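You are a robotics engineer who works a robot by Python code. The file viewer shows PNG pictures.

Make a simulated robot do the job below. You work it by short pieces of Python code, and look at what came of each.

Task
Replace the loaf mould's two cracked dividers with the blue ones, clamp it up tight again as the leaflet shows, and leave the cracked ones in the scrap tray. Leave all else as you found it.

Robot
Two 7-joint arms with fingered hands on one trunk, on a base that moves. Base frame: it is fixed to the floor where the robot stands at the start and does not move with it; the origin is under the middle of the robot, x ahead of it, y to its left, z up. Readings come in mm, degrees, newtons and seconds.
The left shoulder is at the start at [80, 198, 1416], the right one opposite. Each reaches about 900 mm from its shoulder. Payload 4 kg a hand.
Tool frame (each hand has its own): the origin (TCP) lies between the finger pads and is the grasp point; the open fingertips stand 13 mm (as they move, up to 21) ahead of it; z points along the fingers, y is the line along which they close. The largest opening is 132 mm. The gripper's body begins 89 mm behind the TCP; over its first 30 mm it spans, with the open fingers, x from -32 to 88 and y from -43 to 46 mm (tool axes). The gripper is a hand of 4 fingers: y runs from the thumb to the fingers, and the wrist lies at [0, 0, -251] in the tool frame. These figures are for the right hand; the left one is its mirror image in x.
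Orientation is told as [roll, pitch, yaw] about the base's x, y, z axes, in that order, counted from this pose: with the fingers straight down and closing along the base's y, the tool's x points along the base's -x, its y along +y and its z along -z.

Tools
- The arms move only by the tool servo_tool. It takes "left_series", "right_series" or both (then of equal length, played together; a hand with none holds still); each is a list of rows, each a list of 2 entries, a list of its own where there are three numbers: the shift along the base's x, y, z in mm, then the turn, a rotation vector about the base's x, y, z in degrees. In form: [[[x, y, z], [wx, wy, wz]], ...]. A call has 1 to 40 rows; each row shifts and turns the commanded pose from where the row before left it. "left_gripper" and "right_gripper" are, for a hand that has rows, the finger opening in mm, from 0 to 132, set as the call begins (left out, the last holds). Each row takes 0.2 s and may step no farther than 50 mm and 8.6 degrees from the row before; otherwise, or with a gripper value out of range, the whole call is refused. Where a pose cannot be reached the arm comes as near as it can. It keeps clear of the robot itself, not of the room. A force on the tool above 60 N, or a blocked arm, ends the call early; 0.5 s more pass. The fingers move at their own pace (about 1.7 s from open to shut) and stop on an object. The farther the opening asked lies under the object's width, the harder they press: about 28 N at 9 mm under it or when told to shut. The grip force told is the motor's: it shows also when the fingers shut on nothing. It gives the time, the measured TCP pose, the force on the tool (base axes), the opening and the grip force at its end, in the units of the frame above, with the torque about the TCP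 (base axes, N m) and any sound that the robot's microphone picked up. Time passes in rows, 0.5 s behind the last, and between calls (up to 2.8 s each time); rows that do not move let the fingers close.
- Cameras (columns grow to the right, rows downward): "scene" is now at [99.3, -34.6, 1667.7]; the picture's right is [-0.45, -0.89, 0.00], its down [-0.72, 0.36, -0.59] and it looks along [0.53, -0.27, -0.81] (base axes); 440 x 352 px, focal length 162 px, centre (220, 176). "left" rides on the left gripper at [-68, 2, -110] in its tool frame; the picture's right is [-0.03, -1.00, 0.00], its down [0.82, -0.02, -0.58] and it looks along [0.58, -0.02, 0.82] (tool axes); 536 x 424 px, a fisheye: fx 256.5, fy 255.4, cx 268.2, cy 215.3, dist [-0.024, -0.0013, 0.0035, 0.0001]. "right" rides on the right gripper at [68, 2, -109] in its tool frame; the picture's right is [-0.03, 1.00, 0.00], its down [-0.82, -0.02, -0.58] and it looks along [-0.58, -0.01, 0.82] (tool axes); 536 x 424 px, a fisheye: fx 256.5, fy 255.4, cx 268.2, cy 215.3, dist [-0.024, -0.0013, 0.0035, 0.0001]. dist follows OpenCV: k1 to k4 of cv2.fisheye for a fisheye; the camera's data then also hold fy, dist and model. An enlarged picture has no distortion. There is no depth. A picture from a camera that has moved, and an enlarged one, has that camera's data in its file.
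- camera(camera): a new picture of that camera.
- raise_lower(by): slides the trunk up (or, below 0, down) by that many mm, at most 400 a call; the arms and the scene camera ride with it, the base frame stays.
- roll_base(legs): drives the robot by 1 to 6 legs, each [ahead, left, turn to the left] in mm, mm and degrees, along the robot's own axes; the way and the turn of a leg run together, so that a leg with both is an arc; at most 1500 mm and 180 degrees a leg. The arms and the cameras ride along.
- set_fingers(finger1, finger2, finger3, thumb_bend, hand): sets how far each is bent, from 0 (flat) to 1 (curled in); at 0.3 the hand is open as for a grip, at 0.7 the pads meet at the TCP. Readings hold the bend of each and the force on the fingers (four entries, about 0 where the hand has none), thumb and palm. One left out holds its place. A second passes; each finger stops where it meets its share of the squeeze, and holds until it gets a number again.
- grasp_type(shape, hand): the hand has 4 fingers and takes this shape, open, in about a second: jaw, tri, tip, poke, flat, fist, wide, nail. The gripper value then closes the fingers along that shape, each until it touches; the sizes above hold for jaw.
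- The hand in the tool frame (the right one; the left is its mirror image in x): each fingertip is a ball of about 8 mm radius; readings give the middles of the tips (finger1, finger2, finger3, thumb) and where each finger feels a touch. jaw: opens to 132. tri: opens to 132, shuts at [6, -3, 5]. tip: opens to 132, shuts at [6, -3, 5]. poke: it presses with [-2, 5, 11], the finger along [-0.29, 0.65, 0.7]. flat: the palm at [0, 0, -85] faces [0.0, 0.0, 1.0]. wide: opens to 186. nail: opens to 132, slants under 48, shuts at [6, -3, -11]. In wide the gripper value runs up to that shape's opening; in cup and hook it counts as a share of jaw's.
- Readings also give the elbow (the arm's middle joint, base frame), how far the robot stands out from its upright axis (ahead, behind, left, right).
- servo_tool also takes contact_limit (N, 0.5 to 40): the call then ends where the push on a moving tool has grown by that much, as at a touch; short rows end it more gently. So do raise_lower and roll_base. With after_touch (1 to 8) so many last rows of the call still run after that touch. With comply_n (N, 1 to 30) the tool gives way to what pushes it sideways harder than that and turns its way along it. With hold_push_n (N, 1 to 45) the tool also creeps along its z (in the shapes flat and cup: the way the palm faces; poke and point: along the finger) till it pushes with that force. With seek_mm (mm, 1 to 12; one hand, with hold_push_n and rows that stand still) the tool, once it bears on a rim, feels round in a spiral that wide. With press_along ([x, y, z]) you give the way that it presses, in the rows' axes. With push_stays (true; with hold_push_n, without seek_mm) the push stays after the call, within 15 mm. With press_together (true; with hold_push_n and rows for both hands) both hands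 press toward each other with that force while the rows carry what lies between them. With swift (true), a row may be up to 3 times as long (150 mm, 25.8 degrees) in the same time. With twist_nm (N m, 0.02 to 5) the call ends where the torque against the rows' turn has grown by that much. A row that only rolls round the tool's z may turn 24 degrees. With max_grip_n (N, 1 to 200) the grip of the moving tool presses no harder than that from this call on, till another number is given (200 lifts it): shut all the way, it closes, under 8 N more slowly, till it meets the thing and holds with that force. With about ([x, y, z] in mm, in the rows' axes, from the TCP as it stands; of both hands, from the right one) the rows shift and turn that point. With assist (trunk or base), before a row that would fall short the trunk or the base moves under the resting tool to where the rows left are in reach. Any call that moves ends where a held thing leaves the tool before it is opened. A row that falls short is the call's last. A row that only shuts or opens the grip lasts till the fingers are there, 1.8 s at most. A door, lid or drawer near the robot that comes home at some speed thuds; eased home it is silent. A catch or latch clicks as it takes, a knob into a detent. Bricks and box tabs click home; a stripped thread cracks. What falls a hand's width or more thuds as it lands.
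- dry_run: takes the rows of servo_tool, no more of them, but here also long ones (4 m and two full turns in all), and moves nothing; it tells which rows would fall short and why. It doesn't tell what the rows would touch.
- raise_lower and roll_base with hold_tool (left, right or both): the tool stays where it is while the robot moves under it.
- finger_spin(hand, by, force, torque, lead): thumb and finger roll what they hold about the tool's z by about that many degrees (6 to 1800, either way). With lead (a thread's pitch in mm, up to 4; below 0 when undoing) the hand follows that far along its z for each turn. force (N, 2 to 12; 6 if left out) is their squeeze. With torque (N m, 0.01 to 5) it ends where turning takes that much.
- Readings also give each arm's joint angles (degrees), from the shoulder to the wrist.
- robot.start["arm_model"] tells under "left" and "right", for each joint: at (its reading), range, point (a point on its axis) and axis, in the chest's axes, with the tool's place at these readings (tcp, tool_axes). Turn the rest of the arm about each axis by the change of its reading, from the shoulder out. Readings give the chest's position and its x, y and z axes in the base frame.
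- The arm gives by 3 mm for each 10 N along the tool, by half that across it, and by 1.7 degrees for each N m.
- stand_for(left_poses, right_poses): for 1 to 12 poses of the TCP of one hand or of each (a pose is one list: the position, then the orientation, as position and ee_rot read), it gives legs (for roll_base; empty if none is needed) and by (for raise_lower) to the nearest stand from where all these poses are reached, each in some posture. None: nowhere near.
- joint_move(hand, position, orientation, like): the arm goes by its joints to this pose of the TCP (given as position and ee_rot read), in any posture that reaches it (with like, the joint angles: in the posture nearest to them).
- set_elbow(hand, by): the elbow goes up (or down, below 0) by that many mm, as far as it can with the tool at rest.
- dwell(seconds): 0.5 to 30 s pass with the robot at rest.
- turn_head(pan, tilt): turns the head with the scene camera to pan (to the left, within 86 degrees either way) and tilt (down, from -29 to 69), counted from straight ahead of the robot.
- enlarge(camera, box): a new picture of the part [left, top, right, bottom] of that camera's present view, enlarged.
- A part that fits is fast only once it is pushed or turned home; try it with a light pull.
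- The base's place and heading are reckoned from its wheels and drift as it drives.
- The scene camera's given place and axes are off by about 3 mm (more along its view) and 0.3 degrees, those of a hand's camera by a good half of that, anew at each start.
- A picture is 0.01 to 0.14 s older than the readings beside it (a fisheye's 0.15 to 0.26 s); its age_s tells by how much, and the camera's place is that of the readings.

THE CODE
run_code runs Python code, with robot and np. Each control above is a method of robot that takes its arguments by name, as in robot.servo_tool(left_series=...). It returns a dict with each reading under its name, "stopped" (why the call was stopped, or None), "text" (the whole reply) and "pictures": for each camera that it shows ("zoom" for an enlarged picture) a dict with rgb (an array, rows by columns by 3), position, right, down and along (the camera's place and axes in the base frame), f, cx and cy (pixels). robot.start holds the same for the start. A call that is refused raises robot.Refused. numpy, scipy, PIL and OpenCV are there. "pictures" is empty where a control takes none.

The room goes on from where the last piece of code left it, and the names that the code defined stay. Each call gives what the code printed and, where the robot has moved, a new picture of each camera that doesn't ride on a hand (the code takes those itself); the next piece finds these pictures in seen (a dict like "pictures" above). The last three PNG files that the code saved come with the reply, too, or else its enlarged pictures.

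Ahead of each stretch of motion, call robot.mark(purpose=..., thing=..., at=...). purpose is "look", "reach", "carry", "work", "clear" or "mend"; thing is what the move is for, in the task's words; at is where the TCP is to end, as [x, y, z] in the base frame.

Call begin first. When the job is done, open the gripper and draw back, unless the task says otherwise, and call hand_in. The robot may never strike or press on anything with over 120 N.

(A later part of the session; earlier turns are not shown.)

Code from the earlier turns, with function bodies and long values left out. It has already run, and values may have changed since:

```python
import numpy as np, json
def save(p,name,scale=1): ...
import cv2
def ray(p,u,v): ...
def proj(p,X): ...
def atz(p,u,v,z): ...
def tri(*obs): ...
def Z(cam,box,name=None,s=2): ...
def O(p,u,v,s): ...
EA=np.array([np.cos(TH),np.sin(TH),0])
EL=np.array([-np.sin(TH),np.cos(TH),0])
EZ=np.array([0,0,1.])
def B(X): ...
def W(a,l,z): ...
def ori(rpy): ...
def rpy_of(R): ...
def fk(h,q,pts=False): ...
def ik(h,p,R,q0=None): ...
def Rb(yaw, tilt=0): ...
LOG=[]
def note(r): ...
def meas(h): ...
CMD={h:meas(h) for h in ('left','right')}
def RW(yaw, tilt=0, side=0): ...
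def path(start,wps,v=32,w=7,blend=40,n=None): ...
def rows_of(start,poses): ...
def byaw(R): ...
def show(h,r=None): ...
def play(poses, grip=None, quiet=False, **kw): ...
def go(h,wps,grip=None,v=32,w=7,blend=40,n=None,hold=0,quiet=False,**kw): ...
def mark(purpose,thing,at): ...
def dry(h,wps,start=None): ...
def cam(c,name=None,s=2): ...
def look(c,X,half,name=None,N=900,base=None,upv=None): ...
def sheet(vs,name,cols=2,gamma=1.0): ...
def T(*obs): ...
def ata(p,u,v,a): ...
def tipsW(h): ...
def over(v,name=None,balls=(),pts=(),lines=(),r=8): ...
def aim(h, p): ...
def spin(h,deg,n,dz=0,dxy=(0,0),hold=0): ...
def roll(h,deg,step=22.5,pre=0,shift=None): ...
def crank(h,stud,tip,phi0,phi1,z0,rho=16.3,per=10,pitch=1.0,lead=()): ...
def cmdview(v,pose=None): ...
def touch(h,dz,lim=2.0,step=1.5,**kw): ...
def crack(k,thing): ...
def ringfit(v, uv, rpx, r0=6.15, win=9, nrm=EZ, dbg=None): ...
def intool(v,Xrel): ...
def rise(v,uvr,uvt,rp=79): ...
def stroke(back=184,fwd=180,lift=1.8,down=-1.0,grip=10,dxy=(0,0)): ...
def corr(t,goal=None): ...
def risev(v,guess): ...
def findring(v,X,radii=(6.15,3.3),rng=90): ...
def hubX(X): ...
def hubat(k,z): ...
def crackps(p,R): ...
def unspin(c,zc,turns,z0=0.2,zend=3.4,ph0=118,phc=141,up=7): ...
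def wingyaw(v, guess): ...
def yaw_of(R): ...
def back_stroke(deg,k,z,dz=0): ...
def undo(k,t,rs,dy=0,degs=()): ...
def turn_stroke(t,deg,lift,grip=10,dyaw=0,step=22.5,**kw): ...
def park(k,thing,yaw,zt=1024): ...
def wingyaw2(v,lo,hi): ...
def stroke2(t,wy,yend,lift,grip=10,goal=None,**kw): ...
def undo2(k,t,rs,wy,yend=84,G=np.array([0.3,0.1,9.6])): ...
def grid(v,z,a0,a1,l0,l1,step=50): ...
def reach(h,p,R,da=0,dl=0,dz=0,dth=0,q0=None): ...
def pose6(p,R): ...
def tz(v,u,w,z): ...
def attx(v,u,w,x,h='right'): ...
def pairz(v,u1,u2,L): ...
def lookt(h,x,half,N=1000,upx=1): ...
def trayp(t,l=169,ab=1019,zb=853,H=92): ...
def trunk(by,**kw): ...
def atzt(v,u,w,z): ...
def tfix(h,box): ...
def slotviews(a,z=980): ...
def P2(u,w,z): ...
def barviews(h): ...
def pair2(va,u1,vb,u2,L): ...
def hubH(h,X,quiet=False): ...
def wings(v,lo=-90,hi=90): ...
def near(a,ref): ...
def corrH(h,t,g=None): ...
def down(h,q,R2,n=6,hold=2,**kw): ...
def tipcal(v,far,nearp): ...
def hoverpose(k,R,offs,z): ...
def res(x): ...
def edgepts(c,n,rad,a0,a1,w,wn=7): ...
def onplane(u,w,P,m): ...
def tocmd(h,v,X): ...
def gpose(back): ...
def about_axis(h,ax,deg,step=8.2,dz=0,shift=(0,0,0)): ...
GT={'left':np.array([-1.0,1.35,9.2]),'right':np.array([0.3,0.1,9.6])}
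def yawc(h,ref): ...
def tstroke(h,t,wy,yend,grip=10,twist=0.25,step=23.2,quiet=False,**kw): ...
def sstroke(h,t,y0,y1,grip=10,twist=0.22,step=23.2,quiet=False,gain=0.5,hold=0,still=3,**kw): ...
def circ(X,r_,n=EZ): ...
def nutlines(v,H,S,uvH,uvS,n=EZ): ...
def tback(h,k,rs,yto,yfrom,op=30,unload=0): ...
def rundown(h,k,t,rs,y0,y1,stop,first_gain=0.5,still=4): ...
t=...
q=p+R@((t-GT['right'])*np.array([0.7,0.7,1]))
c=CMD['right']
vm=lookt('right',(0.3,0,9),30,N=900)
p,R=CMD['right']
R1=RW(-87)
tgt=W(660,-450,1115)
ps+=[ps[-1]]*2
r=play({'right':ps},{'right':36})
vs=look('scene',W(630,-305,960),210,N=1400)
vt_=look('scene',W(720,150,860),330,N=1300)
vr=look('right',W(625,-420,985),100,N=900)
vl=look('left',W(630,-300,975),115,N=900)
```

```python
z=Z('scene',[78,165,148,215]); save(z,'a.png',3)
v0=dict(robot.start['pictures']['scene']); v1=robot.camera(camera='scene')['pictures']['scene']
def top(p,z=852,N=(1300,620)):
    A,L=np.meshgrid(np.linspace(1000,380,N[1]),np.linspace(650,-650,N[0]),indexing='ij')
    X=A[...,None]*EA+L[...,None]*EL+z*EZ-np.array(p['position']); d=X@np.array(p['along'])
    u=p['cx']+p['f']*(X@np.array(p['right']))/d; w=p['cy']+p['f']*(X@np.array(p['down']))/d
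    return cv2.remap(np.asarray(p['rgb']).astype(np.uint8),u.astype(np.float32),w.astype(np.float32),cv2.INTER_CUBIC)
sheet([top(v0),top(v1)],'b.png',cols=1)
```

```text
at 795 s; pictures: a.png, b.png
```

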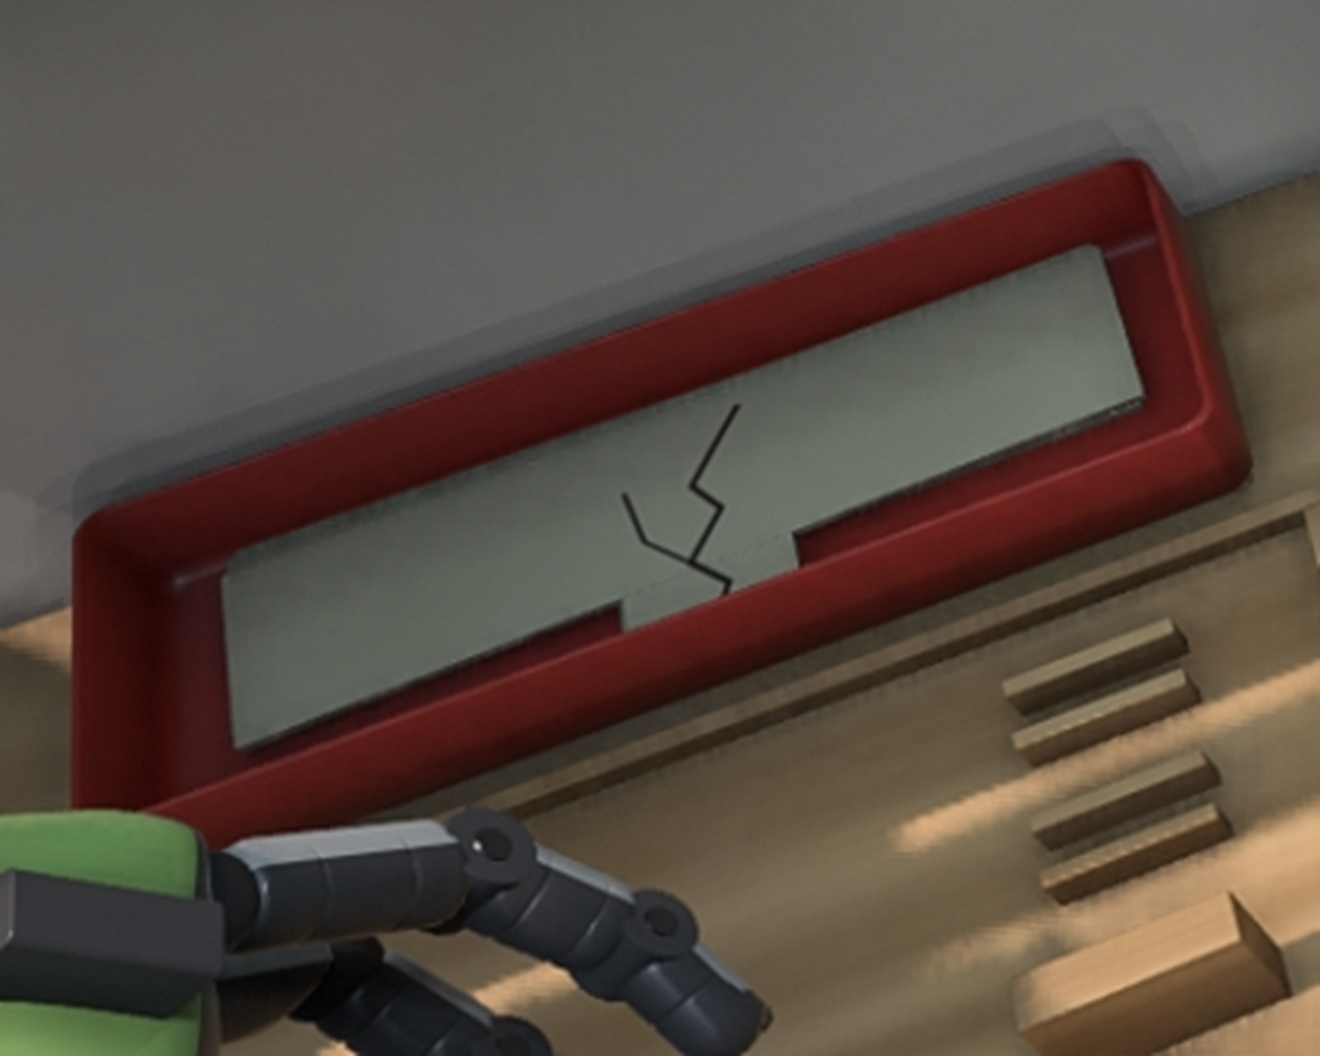

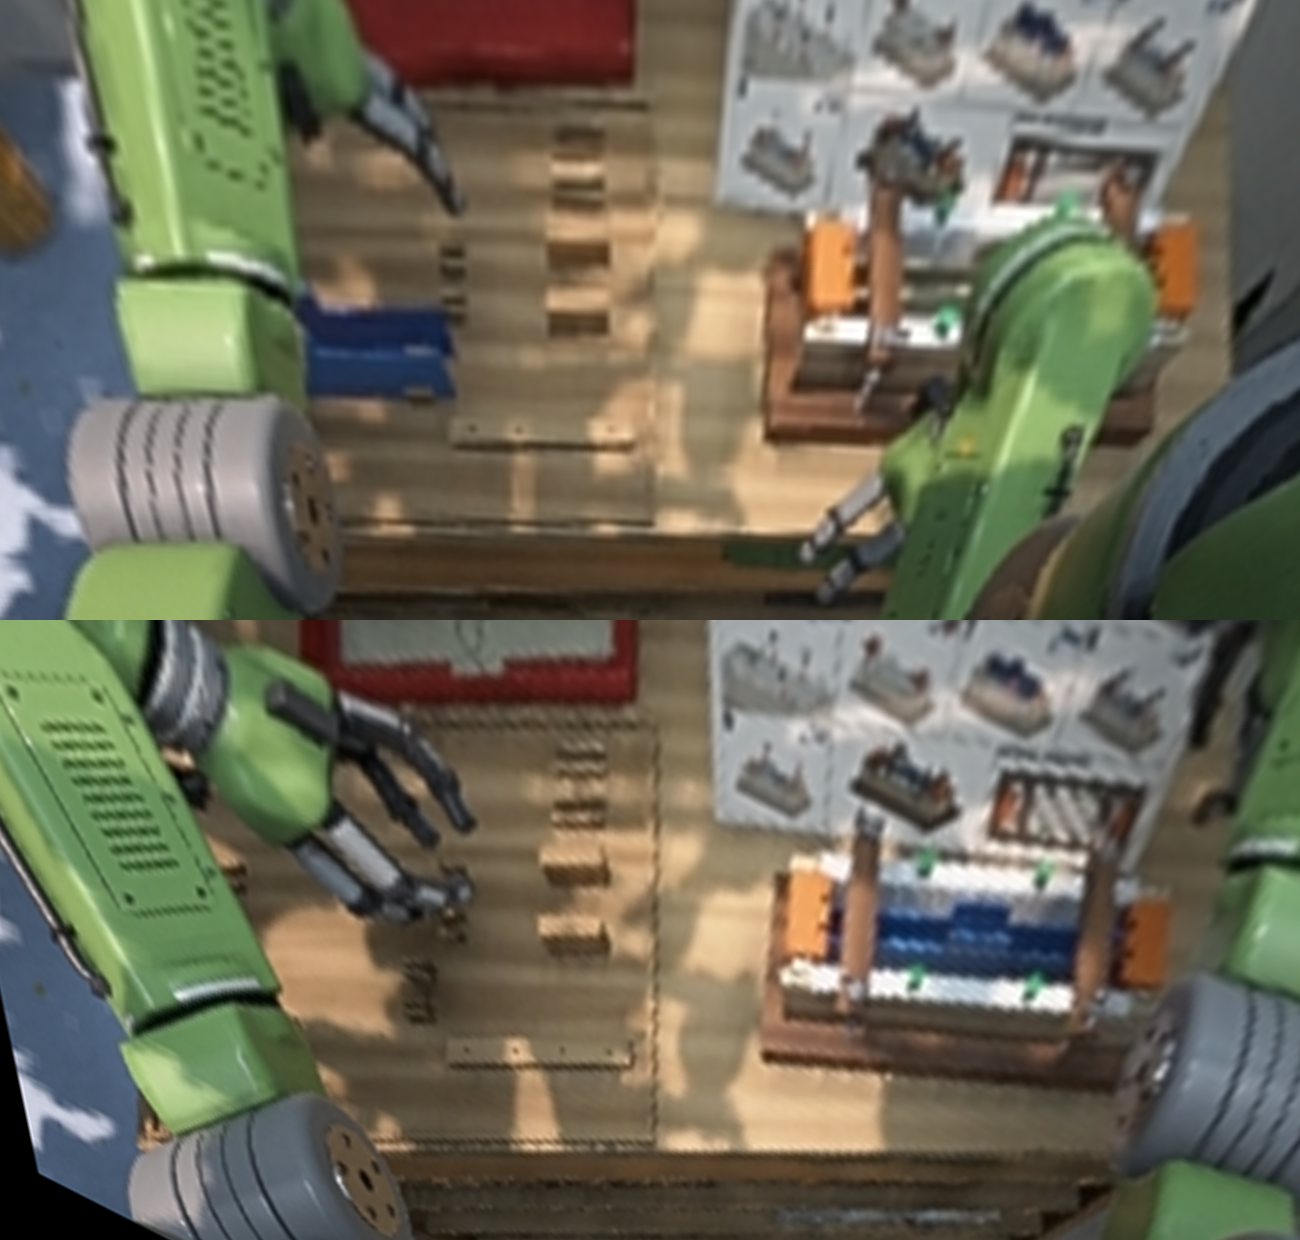

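Request:
hand_in()

```text
Handed in.
```

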